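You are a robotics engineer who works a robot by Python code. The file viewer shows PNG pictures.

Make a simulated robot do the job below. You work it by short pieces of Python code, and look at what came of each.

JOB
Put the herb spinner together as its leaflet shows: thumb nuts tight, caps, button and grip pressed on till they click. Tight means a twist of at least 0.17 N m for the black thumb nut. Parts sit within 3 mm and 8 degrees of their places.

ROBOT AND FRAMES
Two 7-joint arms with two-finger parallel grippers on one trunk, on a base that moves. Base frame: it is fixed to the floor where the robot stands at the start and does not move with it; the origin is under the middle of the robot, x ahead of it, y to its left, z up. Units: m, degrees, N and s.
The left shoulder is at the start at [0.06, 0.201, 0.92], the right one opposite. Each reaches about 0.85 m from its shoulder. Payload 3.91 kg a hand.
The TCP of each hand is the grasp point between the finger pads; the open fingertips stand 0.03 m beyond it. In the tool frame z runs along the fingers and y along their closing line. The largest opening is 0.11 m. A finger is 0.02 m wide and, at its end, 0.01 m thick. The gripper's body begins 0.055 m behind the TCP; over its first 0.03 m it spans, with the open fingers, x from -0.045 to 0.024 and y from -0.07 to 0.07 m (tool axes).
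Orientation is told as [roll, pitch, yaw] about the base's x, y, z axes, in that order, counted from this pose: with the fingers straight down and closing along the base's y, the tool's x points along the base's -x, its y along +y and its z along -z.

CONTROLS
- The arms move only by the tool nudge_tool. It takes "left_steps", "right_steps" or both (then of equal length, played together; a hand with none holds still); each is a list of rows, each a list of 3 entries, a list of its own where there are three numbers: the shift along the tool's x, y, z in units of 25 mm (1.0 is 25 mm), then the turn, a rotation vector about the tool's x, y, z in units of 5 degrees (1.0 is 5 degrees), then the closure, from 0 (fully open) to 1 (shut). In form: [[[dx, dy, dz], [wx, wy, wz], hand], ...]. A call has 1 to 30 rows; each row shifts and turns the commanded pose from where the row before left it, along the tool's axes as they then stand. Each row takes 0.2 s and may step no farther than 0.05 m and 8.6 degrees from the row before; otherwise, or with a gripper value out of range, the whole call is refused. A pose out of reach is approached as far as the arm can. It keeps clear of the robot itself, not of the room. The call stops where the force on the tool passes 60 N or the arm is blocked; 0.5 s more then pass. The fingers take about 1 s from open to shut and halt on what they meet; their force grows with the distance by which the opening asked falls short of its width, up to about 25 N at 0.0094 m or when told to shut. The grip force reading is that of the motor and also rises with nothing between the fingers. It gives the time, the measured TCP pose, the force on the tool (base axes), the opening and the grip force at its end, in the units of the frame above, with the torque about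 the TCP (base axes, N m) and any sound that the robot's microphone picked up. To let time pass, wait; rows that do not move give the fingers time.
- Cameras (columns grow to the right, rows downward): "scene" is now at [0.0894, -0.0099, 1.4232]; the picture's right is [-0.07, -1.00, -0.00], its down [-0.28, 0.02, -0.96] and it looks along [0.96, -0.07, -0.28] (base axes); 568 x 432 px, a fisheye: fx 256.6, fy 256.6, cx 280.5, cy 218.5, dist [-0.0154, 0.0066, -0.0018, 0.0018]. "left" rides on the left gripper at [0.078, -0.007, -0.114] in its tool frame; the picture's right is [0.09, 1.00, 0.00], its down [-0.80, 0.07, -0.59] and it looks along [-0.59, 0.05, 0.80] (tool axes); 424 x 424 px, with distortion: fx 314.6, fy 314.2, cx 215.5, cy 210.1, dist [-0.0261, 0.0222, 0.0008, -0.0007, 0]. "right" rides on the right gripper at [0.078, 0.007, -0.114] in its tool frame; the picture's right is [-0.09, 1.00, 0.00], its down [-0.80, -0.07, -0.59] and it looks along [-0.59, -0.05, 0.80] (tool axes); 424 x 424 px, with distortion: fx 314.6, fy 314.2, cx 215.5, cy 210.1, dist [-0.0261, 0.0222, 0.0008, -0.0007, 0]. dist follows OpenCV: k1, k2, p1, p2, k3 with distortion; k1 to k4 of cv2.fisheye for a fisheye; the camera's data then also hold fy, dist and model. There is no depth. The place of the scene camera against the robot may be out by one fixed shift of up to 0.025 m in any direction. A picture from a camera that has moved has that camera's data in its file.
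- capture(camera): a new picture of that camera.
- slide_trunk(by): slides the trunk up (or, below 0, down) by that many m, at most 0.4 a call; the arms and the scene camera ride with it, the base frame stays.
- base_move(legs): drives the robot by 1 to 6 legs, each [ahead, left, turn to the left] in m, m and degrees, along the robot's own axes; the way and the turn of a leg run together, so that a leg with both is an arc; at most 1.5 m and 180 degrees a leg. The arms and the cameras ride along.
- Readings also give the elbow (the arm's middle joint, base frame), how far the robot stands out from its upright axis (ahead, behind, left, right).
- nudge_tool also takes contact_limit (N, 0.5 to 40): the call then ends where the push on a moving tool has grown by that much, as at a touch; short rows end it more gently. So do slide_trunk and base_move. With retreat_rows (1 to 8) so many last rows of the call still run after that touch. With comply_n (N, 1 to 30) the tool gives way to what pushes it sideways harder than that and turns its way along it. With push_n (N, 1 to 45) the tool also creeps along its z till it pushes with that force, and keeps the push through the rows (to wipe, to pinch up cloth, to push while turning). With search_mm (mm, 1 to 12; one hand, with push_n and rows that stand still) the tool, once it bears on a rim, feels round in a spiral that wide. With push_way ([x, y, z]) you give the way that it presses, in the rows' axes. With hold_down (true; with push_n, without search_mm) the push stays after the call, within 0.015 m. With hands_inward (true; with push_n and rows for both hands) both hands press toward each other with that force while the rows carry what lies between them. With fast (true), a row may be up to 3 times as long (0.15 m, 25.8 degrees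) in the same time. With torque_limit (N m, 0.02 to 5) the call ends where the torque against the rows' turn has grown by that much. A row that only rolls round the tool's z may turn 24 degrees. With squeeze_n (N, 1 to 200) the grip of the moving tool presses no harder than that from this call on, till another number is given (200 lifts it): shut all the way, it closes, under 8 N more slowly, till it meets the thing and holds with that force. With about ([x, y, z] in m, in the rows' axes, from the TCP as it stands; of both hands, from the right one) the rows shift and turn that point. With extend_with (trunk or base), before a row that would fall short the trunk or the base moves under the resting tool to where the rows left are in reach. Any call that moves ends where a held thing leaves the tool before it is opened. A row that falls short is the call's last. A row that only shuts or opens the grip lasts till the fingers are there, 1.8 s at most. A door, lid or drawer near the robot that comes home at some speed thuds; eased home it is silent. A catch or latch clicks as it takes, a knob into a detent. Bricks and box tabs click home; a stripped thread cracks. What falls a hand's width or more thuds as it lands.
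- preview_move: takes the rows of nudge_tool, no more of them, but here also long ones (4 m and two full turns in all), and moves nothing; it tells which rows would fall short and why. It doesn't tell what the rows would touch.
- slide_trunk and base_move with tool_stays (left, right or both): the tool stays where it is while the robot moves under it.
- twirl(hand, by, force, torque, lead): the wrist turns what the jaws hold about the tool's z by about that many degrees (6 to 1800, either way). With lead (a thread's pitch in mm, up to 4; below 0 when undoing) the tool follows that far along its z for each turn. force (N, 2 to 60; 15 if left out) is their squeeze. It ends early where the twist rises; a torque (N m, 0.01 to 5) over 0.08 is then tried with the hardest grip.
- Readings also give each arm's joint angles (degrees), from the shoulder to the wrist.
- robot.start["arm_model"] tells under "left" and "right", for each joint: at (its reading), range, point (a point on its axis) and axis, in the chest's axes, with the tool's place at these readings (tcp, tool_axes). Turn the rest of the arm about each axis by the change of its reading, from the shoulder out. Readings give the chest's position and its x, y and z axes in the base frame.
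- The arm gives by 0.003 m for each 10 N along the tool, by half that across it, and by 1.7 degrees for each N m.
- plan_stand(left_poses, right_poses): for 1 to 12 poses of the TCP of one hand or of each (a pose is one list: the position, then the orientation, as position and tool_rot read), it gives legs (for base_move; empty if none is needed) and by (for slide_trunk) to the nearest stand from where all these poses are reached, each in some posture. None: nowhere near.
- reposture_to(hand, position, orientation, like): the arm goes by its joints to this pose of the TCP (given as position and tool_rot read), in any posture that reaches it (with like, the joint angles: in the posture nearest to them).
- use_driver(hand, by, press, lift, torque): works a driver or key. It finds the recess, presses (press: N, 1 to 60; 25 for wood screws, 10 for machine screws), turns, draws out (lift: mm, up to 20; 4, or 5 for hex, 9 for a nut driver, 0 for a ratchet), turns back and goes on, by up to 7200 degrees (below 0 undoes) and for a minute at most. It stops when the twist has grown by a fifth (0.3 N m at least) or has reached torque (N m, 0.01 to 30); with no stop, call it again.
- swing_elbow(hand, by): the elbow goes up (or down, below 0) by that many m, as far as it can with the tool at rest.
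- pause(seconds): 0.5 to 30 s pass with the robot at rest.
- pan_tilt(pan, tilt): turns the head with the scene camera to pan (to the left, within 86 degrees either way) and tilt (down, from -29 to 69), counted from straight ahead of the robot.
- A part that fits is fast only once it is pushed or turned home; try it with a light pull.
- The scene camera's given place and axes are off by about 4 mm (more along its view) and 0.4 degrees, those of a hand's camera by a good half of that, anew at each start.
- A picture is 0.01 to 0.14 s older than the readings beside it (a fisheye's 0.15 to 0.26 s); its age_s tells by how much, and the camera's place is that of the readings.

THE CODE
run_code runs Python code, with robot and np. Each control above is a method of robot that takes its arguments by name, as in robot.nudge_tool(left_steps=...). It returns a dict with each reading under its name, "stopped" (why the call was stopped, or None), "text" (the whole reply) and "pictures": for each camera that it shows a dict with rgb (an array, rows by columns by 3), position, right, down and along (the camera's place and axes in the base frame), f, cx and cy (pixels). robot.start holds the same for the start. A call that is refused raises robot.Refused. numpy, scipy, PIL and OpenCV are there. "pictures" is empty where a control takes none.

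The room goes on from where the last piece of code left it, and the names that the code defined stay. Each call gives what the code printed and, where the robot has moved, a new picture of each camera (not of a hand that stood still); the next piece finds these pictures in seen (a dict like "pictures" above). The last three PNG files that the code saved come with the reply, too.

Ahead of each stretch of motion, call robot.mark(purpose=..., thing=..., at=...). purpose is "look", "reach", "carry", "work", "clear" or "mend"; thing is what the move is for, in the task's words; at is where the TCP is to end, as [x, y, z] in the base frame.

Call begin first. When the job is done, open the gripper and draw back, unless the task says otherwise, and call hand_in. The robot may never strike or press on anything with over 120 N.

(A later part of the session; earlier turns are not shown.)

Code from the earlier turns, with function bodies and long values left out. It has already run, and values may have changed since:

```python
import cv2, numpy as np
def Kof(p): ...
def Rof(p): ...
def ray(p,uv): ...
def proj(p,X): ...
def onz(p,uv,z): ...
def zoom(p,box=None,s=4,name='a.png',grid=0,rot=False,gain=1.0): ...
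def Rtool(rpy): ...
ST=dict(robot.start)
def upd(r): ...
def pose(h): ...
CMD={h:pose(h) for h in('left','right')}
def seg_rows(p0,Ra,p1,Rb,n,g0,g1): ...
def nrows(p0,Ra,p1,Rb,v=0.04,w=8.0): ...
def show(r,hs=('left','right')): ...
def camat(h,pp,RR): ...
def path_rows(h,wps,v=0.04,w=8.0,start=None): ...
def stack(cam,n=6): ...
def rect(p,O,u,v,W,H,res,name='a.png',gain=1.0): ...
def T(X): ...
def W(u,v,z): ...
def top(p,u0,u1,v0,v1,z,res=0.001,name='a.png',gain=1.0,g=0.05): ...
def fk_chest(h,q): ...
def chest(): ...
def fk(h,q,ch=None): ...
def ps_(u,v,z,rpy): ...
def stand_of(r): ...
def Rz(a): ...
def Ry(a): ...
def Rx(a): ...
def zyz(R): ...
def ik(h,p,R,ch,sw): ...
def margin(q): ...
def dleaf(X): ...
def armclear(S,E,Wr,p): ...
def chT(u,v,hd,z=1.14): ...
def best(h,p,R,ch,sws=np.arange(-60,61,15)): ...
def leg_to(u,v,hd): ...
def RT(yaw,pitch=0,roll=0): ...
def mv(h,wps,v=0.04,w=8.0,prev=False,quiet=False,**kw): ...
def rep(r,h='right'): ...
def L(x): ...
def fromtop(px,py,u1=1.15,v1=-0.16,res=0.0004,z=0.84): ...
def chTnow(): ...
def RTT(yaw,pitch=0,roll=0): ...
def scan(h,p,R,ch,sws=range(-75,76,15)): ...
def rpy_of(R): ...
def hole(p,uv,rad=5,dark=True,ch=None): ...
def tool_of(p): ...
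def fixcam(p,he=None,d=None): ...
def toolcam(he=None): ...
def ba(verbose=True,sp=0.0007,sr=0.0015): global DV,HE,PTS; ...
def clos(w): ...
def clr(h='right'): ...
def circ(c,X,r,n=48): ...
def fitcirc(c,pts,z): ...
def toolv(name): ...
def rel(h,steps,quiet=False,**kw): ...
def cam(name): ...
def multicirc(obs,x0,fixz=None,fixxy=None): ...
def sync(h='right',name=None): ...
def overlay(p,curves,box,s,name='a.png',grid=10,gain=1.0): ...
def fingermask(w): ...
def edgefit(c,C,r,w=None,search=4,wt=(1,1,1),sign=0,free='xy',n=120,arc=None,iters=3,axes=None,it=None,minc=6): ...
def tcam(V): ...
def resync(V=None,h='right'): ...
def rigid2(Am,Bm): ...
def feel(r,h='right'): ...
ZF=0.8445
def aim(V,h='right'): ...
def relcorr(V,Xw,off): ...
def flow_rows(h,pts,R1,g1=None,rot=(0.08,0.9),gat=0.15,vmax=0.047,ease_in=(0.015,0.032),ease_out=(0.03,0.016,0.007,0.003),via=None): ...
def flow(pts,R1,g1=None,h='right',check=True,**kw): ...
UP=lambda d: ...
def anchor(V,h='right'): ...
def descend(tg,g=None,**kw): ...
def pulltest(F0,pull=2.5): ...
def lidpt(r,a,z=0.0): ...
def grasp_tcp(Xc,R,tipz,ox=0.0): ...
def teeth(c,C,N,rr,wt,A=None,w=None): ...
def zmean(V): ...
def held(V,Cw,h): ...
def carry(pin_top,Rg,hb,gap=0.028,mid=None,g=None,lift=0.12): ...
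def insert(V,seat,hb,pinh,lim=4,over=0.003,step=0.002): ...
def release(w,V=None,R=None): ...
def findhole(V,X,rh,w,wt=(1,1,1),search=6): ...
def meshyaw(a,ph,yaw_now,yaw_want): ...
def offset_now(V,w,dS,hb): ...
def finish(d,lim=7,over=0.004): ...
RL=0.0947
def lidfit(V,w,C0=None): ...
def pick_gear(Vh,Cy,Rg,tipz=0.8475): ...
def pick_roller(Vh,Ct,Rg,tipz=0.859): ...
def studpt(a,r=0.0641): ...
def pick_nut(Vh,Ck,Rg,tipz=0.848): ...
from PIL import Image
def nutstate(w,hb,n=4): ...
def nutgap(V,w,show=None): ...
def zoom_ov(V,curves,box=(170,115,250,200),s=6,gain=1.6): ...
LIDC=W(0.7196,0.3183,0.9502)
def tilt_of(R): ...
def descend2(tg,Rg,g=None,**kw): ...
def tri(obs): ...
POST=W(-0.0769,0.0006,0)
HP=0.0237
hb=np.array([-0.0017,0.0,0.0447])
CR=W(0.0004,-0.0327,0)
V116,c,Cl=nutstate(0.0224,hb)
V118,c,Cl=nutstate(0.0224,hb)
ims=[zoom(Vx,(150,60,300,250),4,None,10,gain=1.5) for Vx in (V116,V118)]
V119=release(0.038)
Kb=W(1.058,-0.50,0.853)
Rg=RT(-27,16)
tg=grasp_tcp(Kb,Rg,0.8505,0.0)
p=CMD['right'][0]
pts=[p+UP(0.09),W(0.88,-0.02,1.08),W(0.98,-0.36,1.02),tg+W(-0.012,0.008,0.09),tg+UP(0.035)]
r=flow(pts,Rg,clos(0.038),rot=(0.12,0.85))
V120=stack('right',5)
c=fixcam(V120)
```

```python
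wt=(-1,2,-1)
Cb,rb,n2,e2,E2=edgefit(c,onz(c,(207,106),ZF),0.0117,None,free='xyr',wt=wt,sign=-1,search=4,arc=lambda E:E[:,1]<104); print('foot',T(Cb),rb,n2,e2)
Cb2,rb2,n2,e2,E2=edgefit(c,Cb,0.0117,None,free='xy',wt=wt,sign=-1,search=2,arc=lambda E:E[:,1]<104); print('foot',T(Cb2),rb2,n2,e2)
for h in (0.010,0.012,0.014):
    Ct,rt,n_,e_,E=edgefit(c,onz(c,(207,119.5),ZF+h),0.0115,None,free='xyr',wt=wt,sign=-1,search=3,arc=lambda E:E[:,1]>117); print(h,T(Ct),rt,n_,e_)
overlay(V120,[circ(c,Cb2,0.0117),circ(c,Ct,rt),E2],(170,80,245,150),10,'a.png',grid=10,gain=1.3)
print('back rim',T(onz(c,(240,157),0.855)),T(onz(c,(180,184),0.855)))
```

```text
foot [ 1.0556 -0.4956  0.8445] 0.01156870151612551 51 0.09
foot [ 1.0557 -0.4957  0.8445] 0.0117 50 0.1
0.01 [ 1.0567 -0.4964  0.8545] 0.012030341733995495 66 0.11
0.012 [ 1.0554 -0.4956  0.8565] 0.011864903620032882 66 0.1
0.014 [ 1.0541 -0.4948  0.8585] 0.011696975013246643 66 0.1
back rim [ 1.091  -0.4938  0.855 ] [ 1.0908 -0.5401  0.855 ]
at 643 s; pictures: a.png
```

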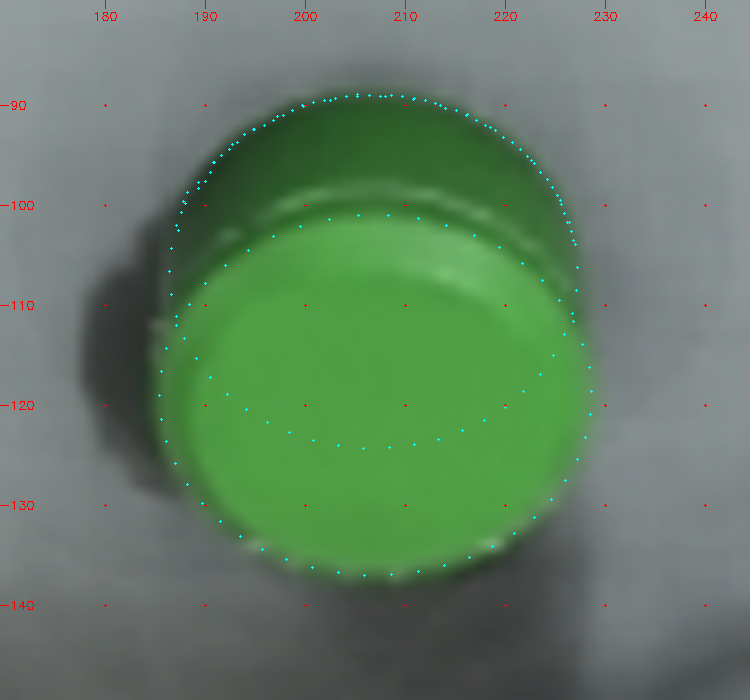

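```python
Cbn=W(1.0556,-0.4956,0.853); HB=0.0118
anchor(V120); CMD['right']=(CMD['right'][0],RT(-26.6,16.05)); Rg=CMD['right'][1]
tg=grasp_tcp(Cbn,Rg,0.8495,0.0005); r=descend(tg,None,contact_limit=4); clr()
assert r['stopped'] is None
r=rel('right',[((0,0,0),1,1.0)],squeeze_n=200)
V121=stack('right',6); pp,RR=tool_of(V121); dz=(zmean(V121)*2+tg[2])/3-pp[2]; c=fixcam(V121); w=ST['right_grip_width']; print(T(pp),tilt_of(RR),dz)
Cb,rb,n2,e2,E2=edgefit(c,np.r_[Cbn[:2],ZF-dz],0.0117,None,free='xy',wt=wt,sign=-1,search=5,arc=lambda E:E[:,1]<proj(c,np.r_[Cbn[:2],ZF-dz])[1]-6); print('foot',T(Cb),n2,e2,RR.T@(Cb-pp))
Ct,rt,n_,e_,E=edgefit(c,Cb+UP(HB),0.0118,None,free='xy',wt=wt,sign=-1,search=3,arc=lambda E:E[:,1]>proj(c,Cb+UP(HB))[1]+6); print('top',T(Ct),rt,n_,e_,RR.T@(Ct-UP(HB)-pp))
overlay(V121,[circ(c,Cb,0.0117),circ(c,Ct,rt)],(170,120,250,210),9,'a.png',grid=10,gain=1.5)
```

```text
t 645.0 stop: None | T [ 1.0484 -0.4914  0.8781] rpy [  0.1 -16.  -26.5] err [-1.2  1.2 -0.2] F [ 0.1 -0.3  0.3] M [-0.01  0.03  0.  ] w 0.0383 gf 0.0
   q [86.4, 58.6, -23.7, 39.3, 27.3, 49.2, -9.6] elb [ 0.765 -0.306  1.208] chest [ 0.242 -0.176  1.14 ]
   leaflet clearance 0.097 swivel -22 reach 0.612
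t 645.8 stop: None | T [ 1.0484 -0.4915  0.878 ] rpy [  0.1 -16.  -26.5] err [-1.1  1.1 -0.3] F [ 0.3 -0.5  0.3] M [0. 0. 0.] w 0.0233 gf 24.5
   q [86.4, 58.6, -23.7, 39.2, 27.3, 49.3, -9.5] elb [ 0.763 -0.306  1.205] chest [ 0.242 -0.176  1.14 ]
   left_mean force : [-0.09, -0.04, 0.18]
   right_mean force : [-0.33, 0.13, -0.03]
[ 1.05   -0.491   0.8792] [  0.02 -16.   -26.54] -0.0007007852017725247
foot [ 1.0577 -0.4946  0.8452] 39 0.1 [0.0012 0.0002 0.035 ]
top [ 1.0581 -0.4953  0.857 ] 0.0118 47 0.11 [ 0.0006 -0.0003  0.0352]
at 646 s; pictures: scene, right, a.png
```

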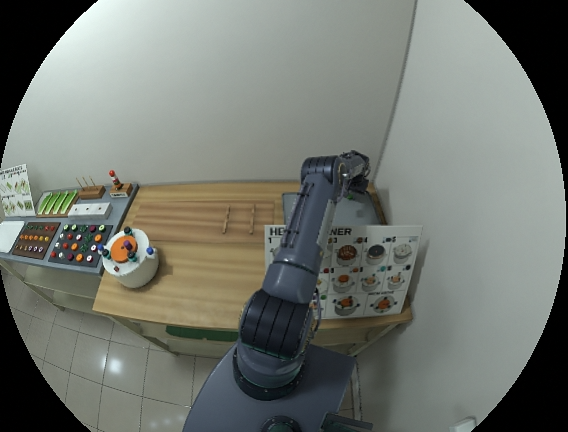

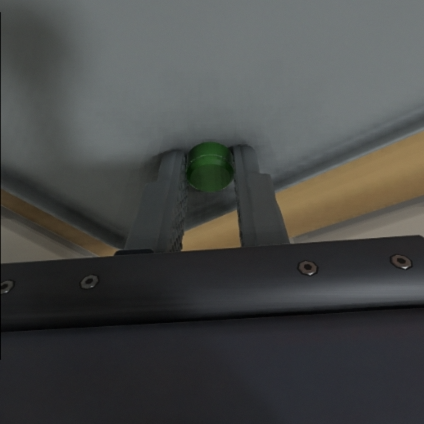

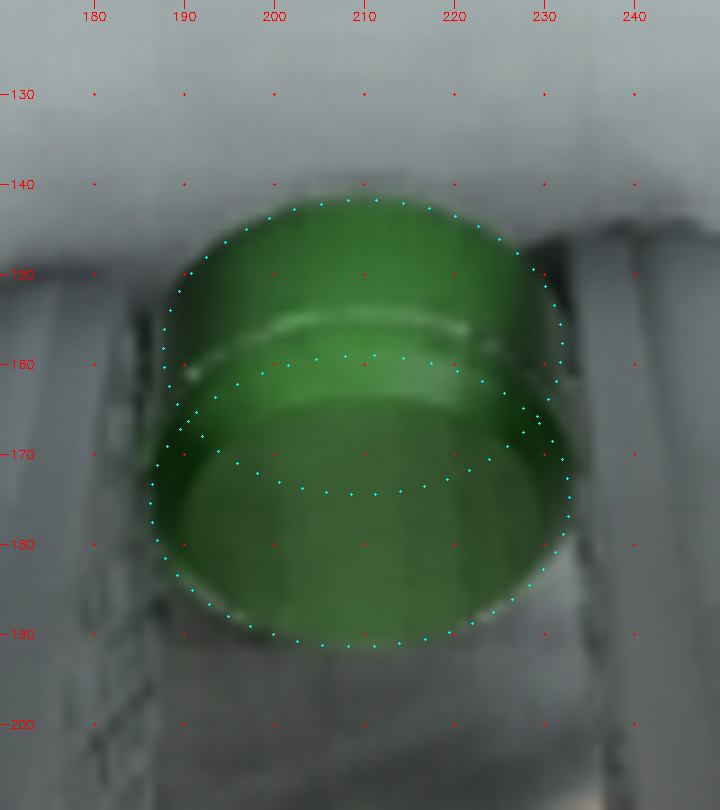

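```python
hb=np.array([0.0009,0.0,0.0351])
resync(V121); p,Rm=CMD['right']
Rg=RT(20,16); tg=LIDC+POST+UP(HP+0.022)-Rg@hb
pts=[p+W(-0.01,0.005,0.10),W(0.97,-0.30,1.04),W(0.83,0.03,1.10),tg+W(0.006,-0.02,0.06),tg]
robot.mark(purpose='carry',thing='green button onto the white post',at=L(tg-UP(0.032)))
r=flow(pts,Rg,rot=(0.15,0.85))
V122=stack('right',6); c,Cl=lidfit(V122,0.0233); S=Cl+POST; pp,RR=tool_of(V122); print(tilt_of(RR))
overlay(V122,[circ(c,S+UP(HP),0.0039,24),circ(c,S,0.008,24),circ(c,pp+RR@hb,0.012)],(170,90,250,200),8,'a.png',gain=1.2); print(proj(c,S+UP(HP)))
```

```text
t 651.8 stop: None | T [0.6363 0.3169 1.0285] rpy [ -0.3 -16.1  19.7] err [ 1.8  1.  -1.4] F [-0.3 -0.2  0.3] M [-0.03  0.02  0.  ] w 0.0233 gf 25.9
   q [-18.6, 48.9, -14.7, 74.6, -27.7, 54.5, 71.3] elb [0.542 0.025 1.376] chest [ 0.241 -0.175  1.141]
   leaflet clearance 0.254 swivel 9 reach 0.517
lid [0.7193 0.3182 0.9502] 71 0.1
[ -0.27 -16.16  19.75]
[209.4842 130.6069]
at 652 s; pictures: scene, right, a.png
```

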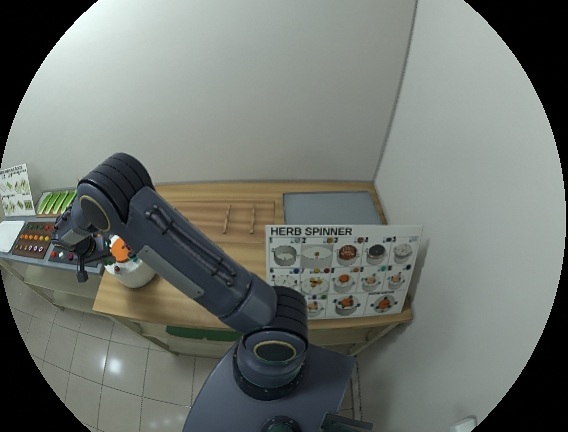

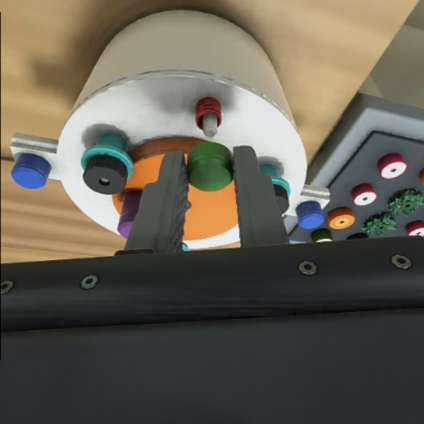

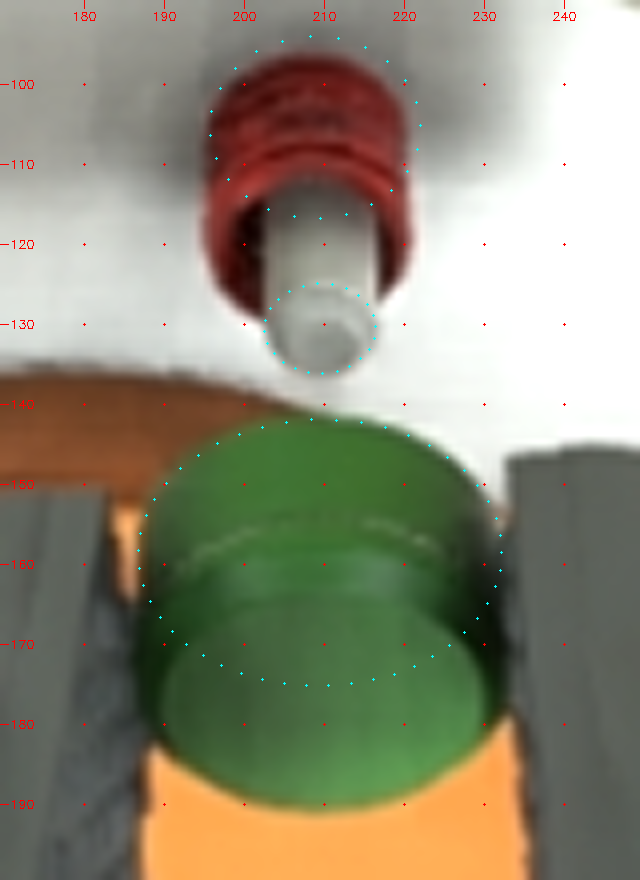

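```python
Sx=onz(c,(209.5,131.0),Cl[2]+HP); print(T(Sx-Cl))
r,end=insert(V122,Sx-UP(0.010),hb,0.010,lim=4,over=0.003,step=0.002)
V123,c,Cl=nutstate(0.0233,hb)
zoom(V123,(130,80,290,240),5,'a.png',grid=10,gain=1.3)
```

```text
[-0.0766  0.0007  0.0237]
corr [ -2.6087  -0.3445 -30.2987]
t 655.5 stop: stopped in row 9 (right hand): the force on the tool changed by as much as was asked; the commanded pose now lies on the row's line, as far along as the tool got | T [0.6347 0.3169 0.9989] rpy [ -0.3 -16.2  19.7] err [0. 0. 0.] F [-0.2  0.6  0.4] M [-0.    0.01  0.  ] w 0.0233 gf 25.3
   q [-18.1, 51.6, -15.3, 75.8, -28.0, 50.6, 72.6] elb [0.543 0.037 1.365] chest [ 0.241 -0.175  1.141]
   heard : snap
   stopped in row 9 (right hand) : the force on the tool changed by as much as was asked; the commanded pose now lies on the row's line, as far along as the tool got
short of the seat by -0.7 mm (array([-0.17,  0.57,  0.4 ]), array([-0.  ,  0.01,  0.  ]))
lid [0.7195 0.3187 0.9504] 63 0.21
nut bottom rel lid [-0.0742  0.0013  0.0137] abs z 0.9641
at 655 s; pictures: scene, right, a.png
```

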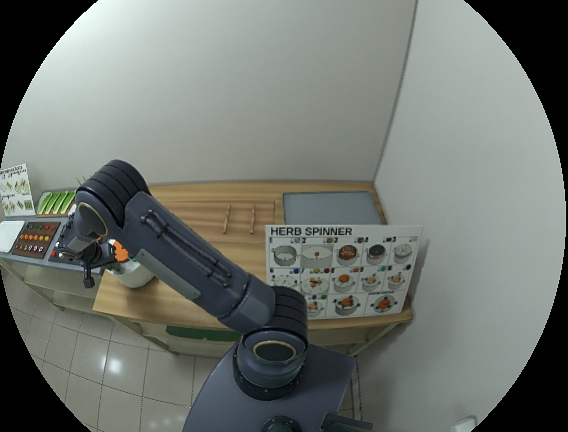

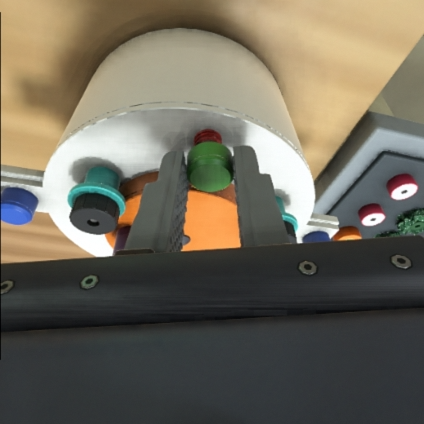

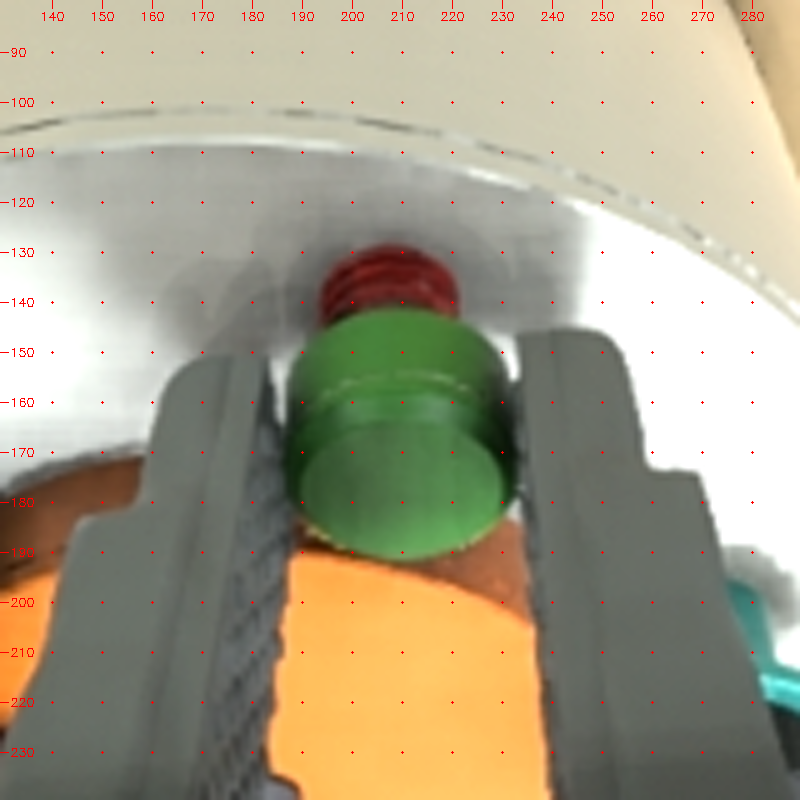

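```python
robot.mark(purpose='work',thing='check the green button with a light pull',at=L(pose('right')[0]+UP(0.002)))
R=CMD['right'][1]
r=rel('right',[(R.T@UP(0.0017),2),((0,0,0),4)]); print(feel(r))
V124,c,Cl=nutstate(0.0233,hb)
ims=[zoom(Vx,(160,100,260,210),5,None,10,gain=1.3) for Vx in (V123,V124)]
Image.fromarray(np.hstack(ims)).save('a.png')
```

```text
t 656.7 stop: None | T [0.6341 0.3155 1.    ] rpy [ -0.1 -16.   19.7] err [-0.6 -1.3 -0.6] F [-0.8 -0.2 -2.4] M [ 0.04  0.07 -0.02] w 0.0233 gf 24.9
   q [-18.0, 51.4, -15.2, 75.8, -27.9, 50.7, 72.4] elb [0.541 0.037 1.368] chest [ 0.241 -0.175  1.141]
   left_mean force : [-0.06, -0.11, 0.32]
   right_mean force : [-0.02, -0.32, -1.71]
(array([ 0.07, -0.31, -1.71]), array([ 0.04,  0.07, -0.02]))
lid [0.7202 0.3187 0.9506] 65 0.1
nut bottom rel lid [-0.0744  0.0013  0.0145] abs z 0.965
at 657 s; pictures: scene, a.png
```

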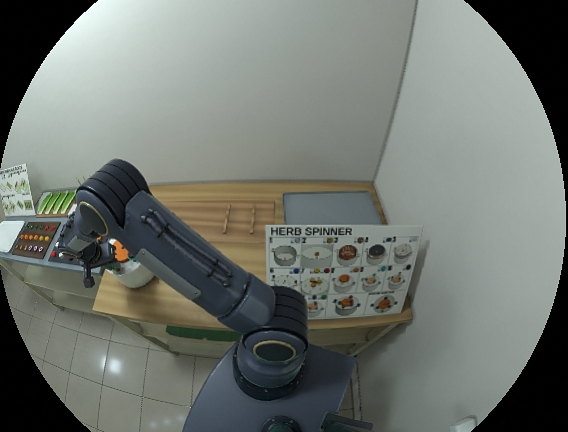

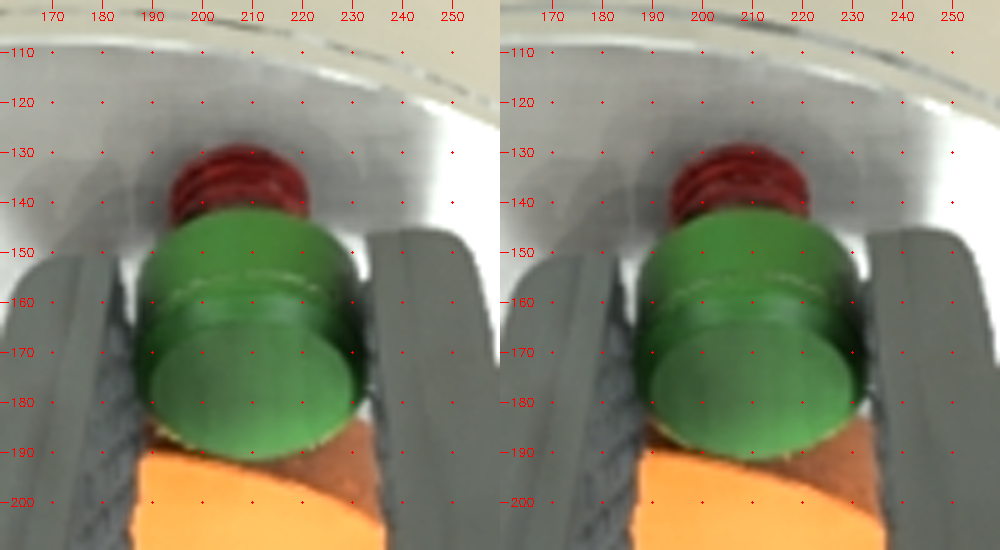

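```python
p=pose('right')[0]; endp=p+W(-0.015,-0.03,0.16)
robot.mark(purpose='clear',thing='herb spinner',at=L(endp))
V125=release(0.04); p,R=CMD['right']
r=flow([p+UP(0.08),endp],R,0.0,gat=0.3)
V126=stack('right',6); c,Cl=lidfit(V126,0.11)
zoom(V126,(60,0,360,260),4,'a.png',gain=1.1)
Vs=stack('scene',4); zoom(Vs,(0,150,260,330),4,'b.png',gain=1.3)
```

```text
t 659.7 stop: None | T [0.6171 0.2829 1.1591] rpy [  0.2 -16.1  19.9] err [-2.  -2.6 -0.9] F [ 0.3 -0.4 -0.6] M [ 0.01 -0.02 -0.01] w 0.1095 gf 0.1
   q [-25.6, 35.4, -14.8, 73.7, -26.6, 70.0, 68.5] elb [ 0.53  -0.036  1.429] chest [ 0.241 -0.175  1.141]
   leaflet clearance 0.254 swivel 12 reach 0.52
lid [0.7181 0.3184 0.9518] 106 0.1
at 660 s; pictures: scene, right, a.png, b.png
```

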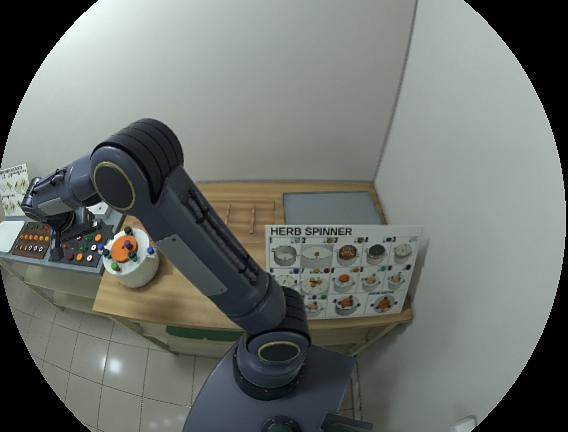

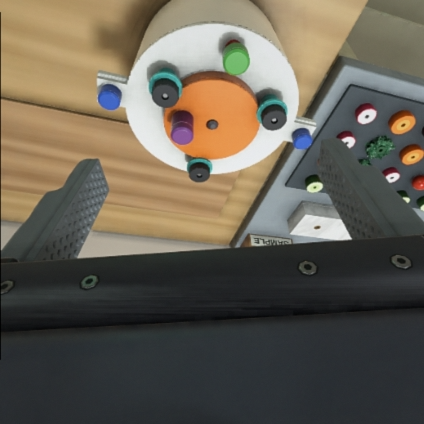

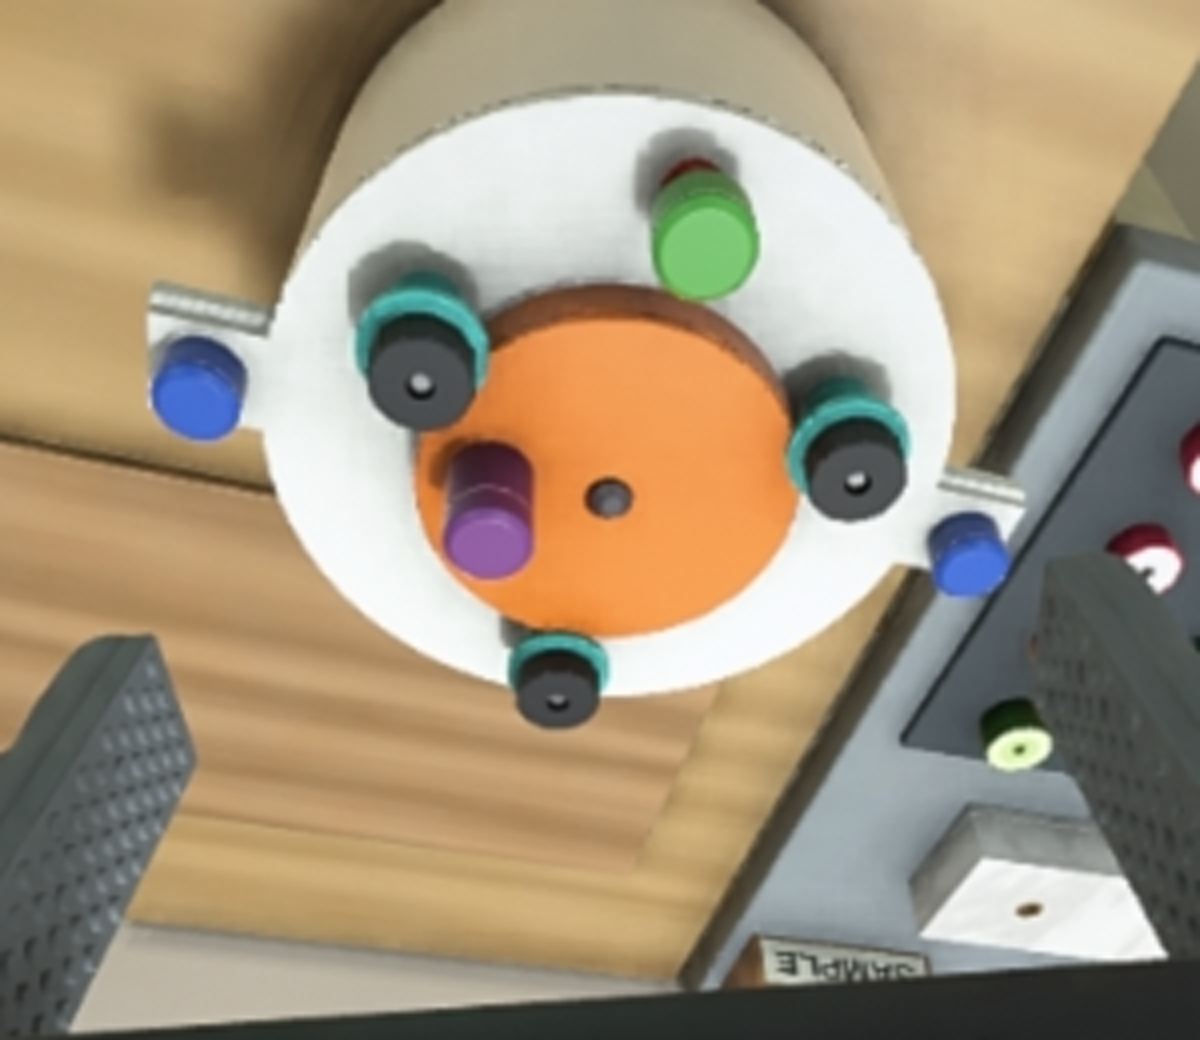

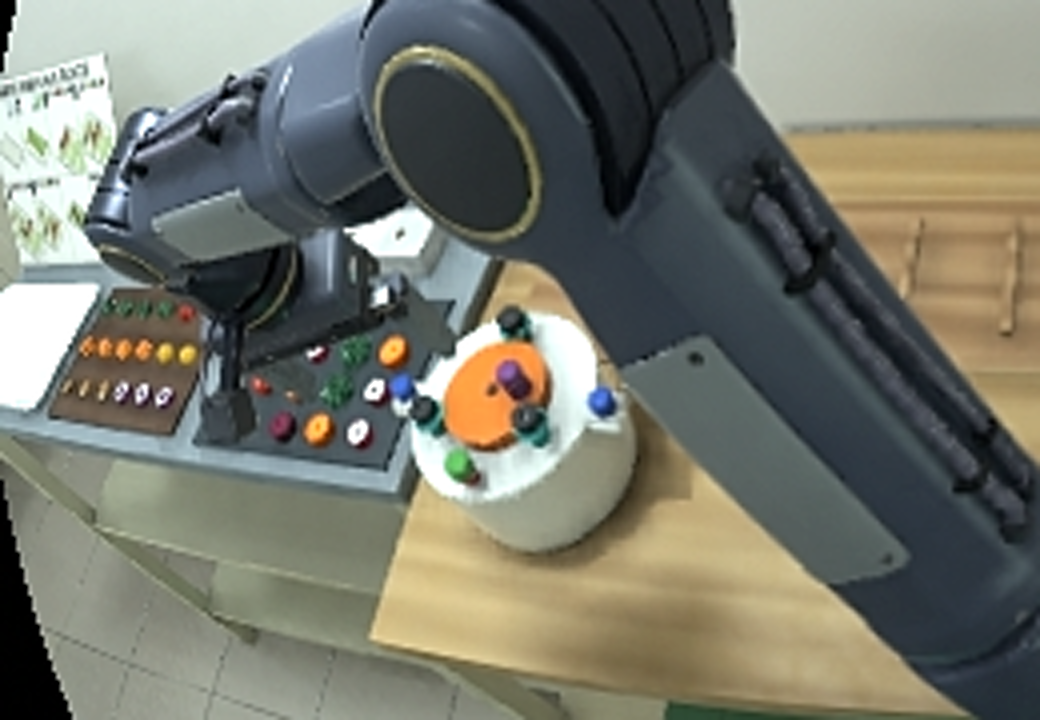

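```python
def px(x,y): return (60+x/4-0.5,y/4-0.5)
for nm,uv,z,ex in (('nut FR',px(422,385),0.0335,(-0.0323,-0.055)),('nut FL',px(856,480),0.0335,(-0.0314,0.0558)),('nut back',px(557,700),0.0335,(0.0644,-0.0007)),('grip',px(488,546),0.046,(0.0,-0.033)),('button',px(706,255),0.0275,(-0.0769,0.0006)),('cap R',px(198,400),0.014,(0,-0.109)),('cap L',px(970,568),0.014,(0,0.109)),('hub',px(609,497),0.017,(0,0))):
    d=T(onz(c,uv,Cl[2]+z)-Cl); print(nm,d[:2],'off mm',((d[:2]-ex)*1000).round(1),'angle',round(np.degrees(np.arctan2(d[1],d[0])),1))
cur=[circ(c,Cl,RL,90),circ(c,Cl+UP(0.017),0.051,60),circ(c,Cl+CR+UP(0.044),0.0115,24),circ(c,Cl+POST+UP(0.0255),0.012,24)]+[circ(c,Cl+W(a,b,0.0335),0.0124,24) for a,b in ((-0.0323,-0.055),(-0.0314,0.0558),(0.0644,-0.0007))]
overlay(V126,cur,(85,10,330,195),5,'a.png',grid=0)
zoom(Vs,(255,180,435,330),6,'b.png',gain=1.5)
```

```text
nut FR [-0.0325 -0.0548] off mm [-0.2  0.2] angle -120.7
nut FL [-0.032   0.0548] off mm [-0.6 -1. ] angle 120.3
nut back [ 0.0632 -0.0009] off mm [-1.2 -0.2] angle -0.9
grip [ 0.0004 -0.0328] off mm [0.4 0.2] angle -89.2
button [-0.0755  0.0012] off mm [1.4 0.6] angle 179.1
cap R [-0.0023 -0.108 ] off mm [-2.3  1. ] angle -91.2
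cap L [0.0013 0.1086] off mm [ 1.3 -0.4] angle 89.3
hub [-0.     -0.0009] off mm [-0.  -0.9] angle -92.4
at 660 s; pictures: a.png, b.png
```

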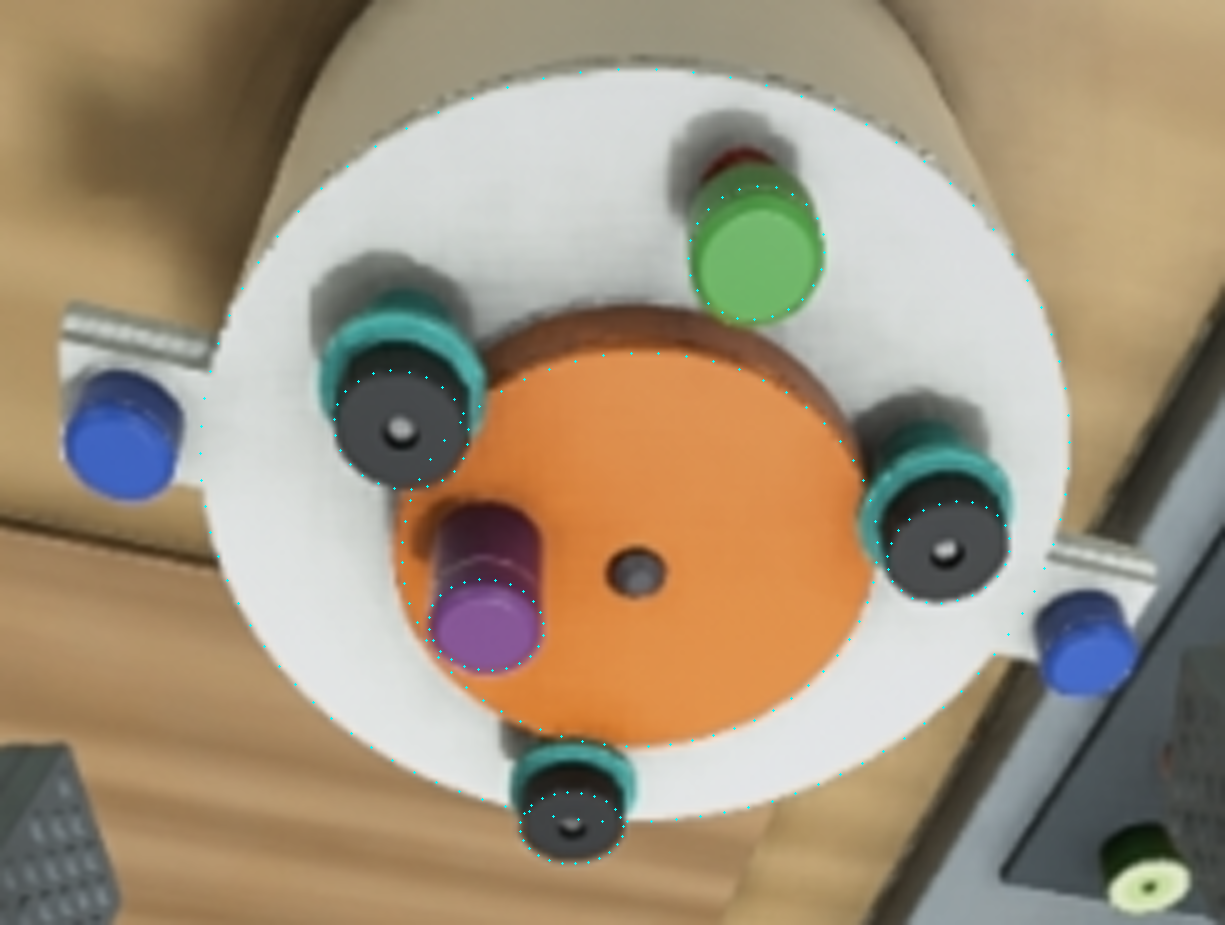

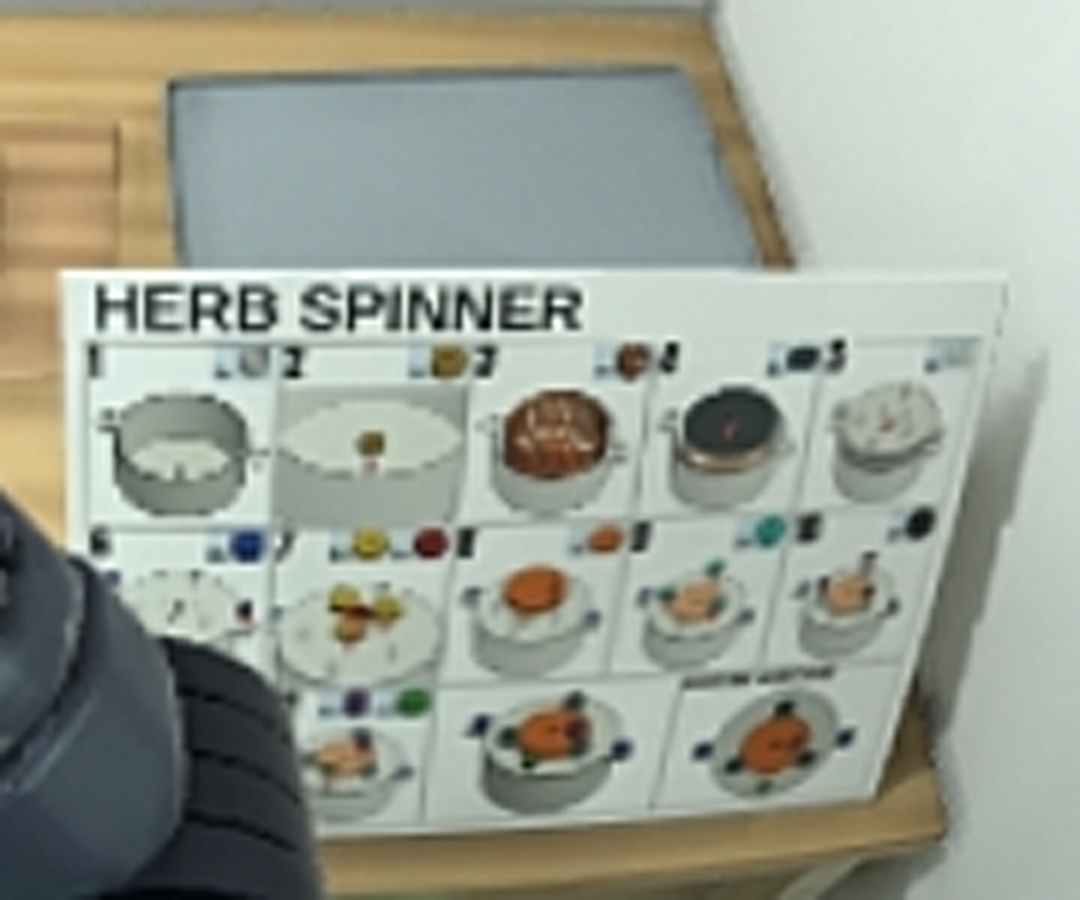

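Request:
hand_in()

```text
Handed in.
```

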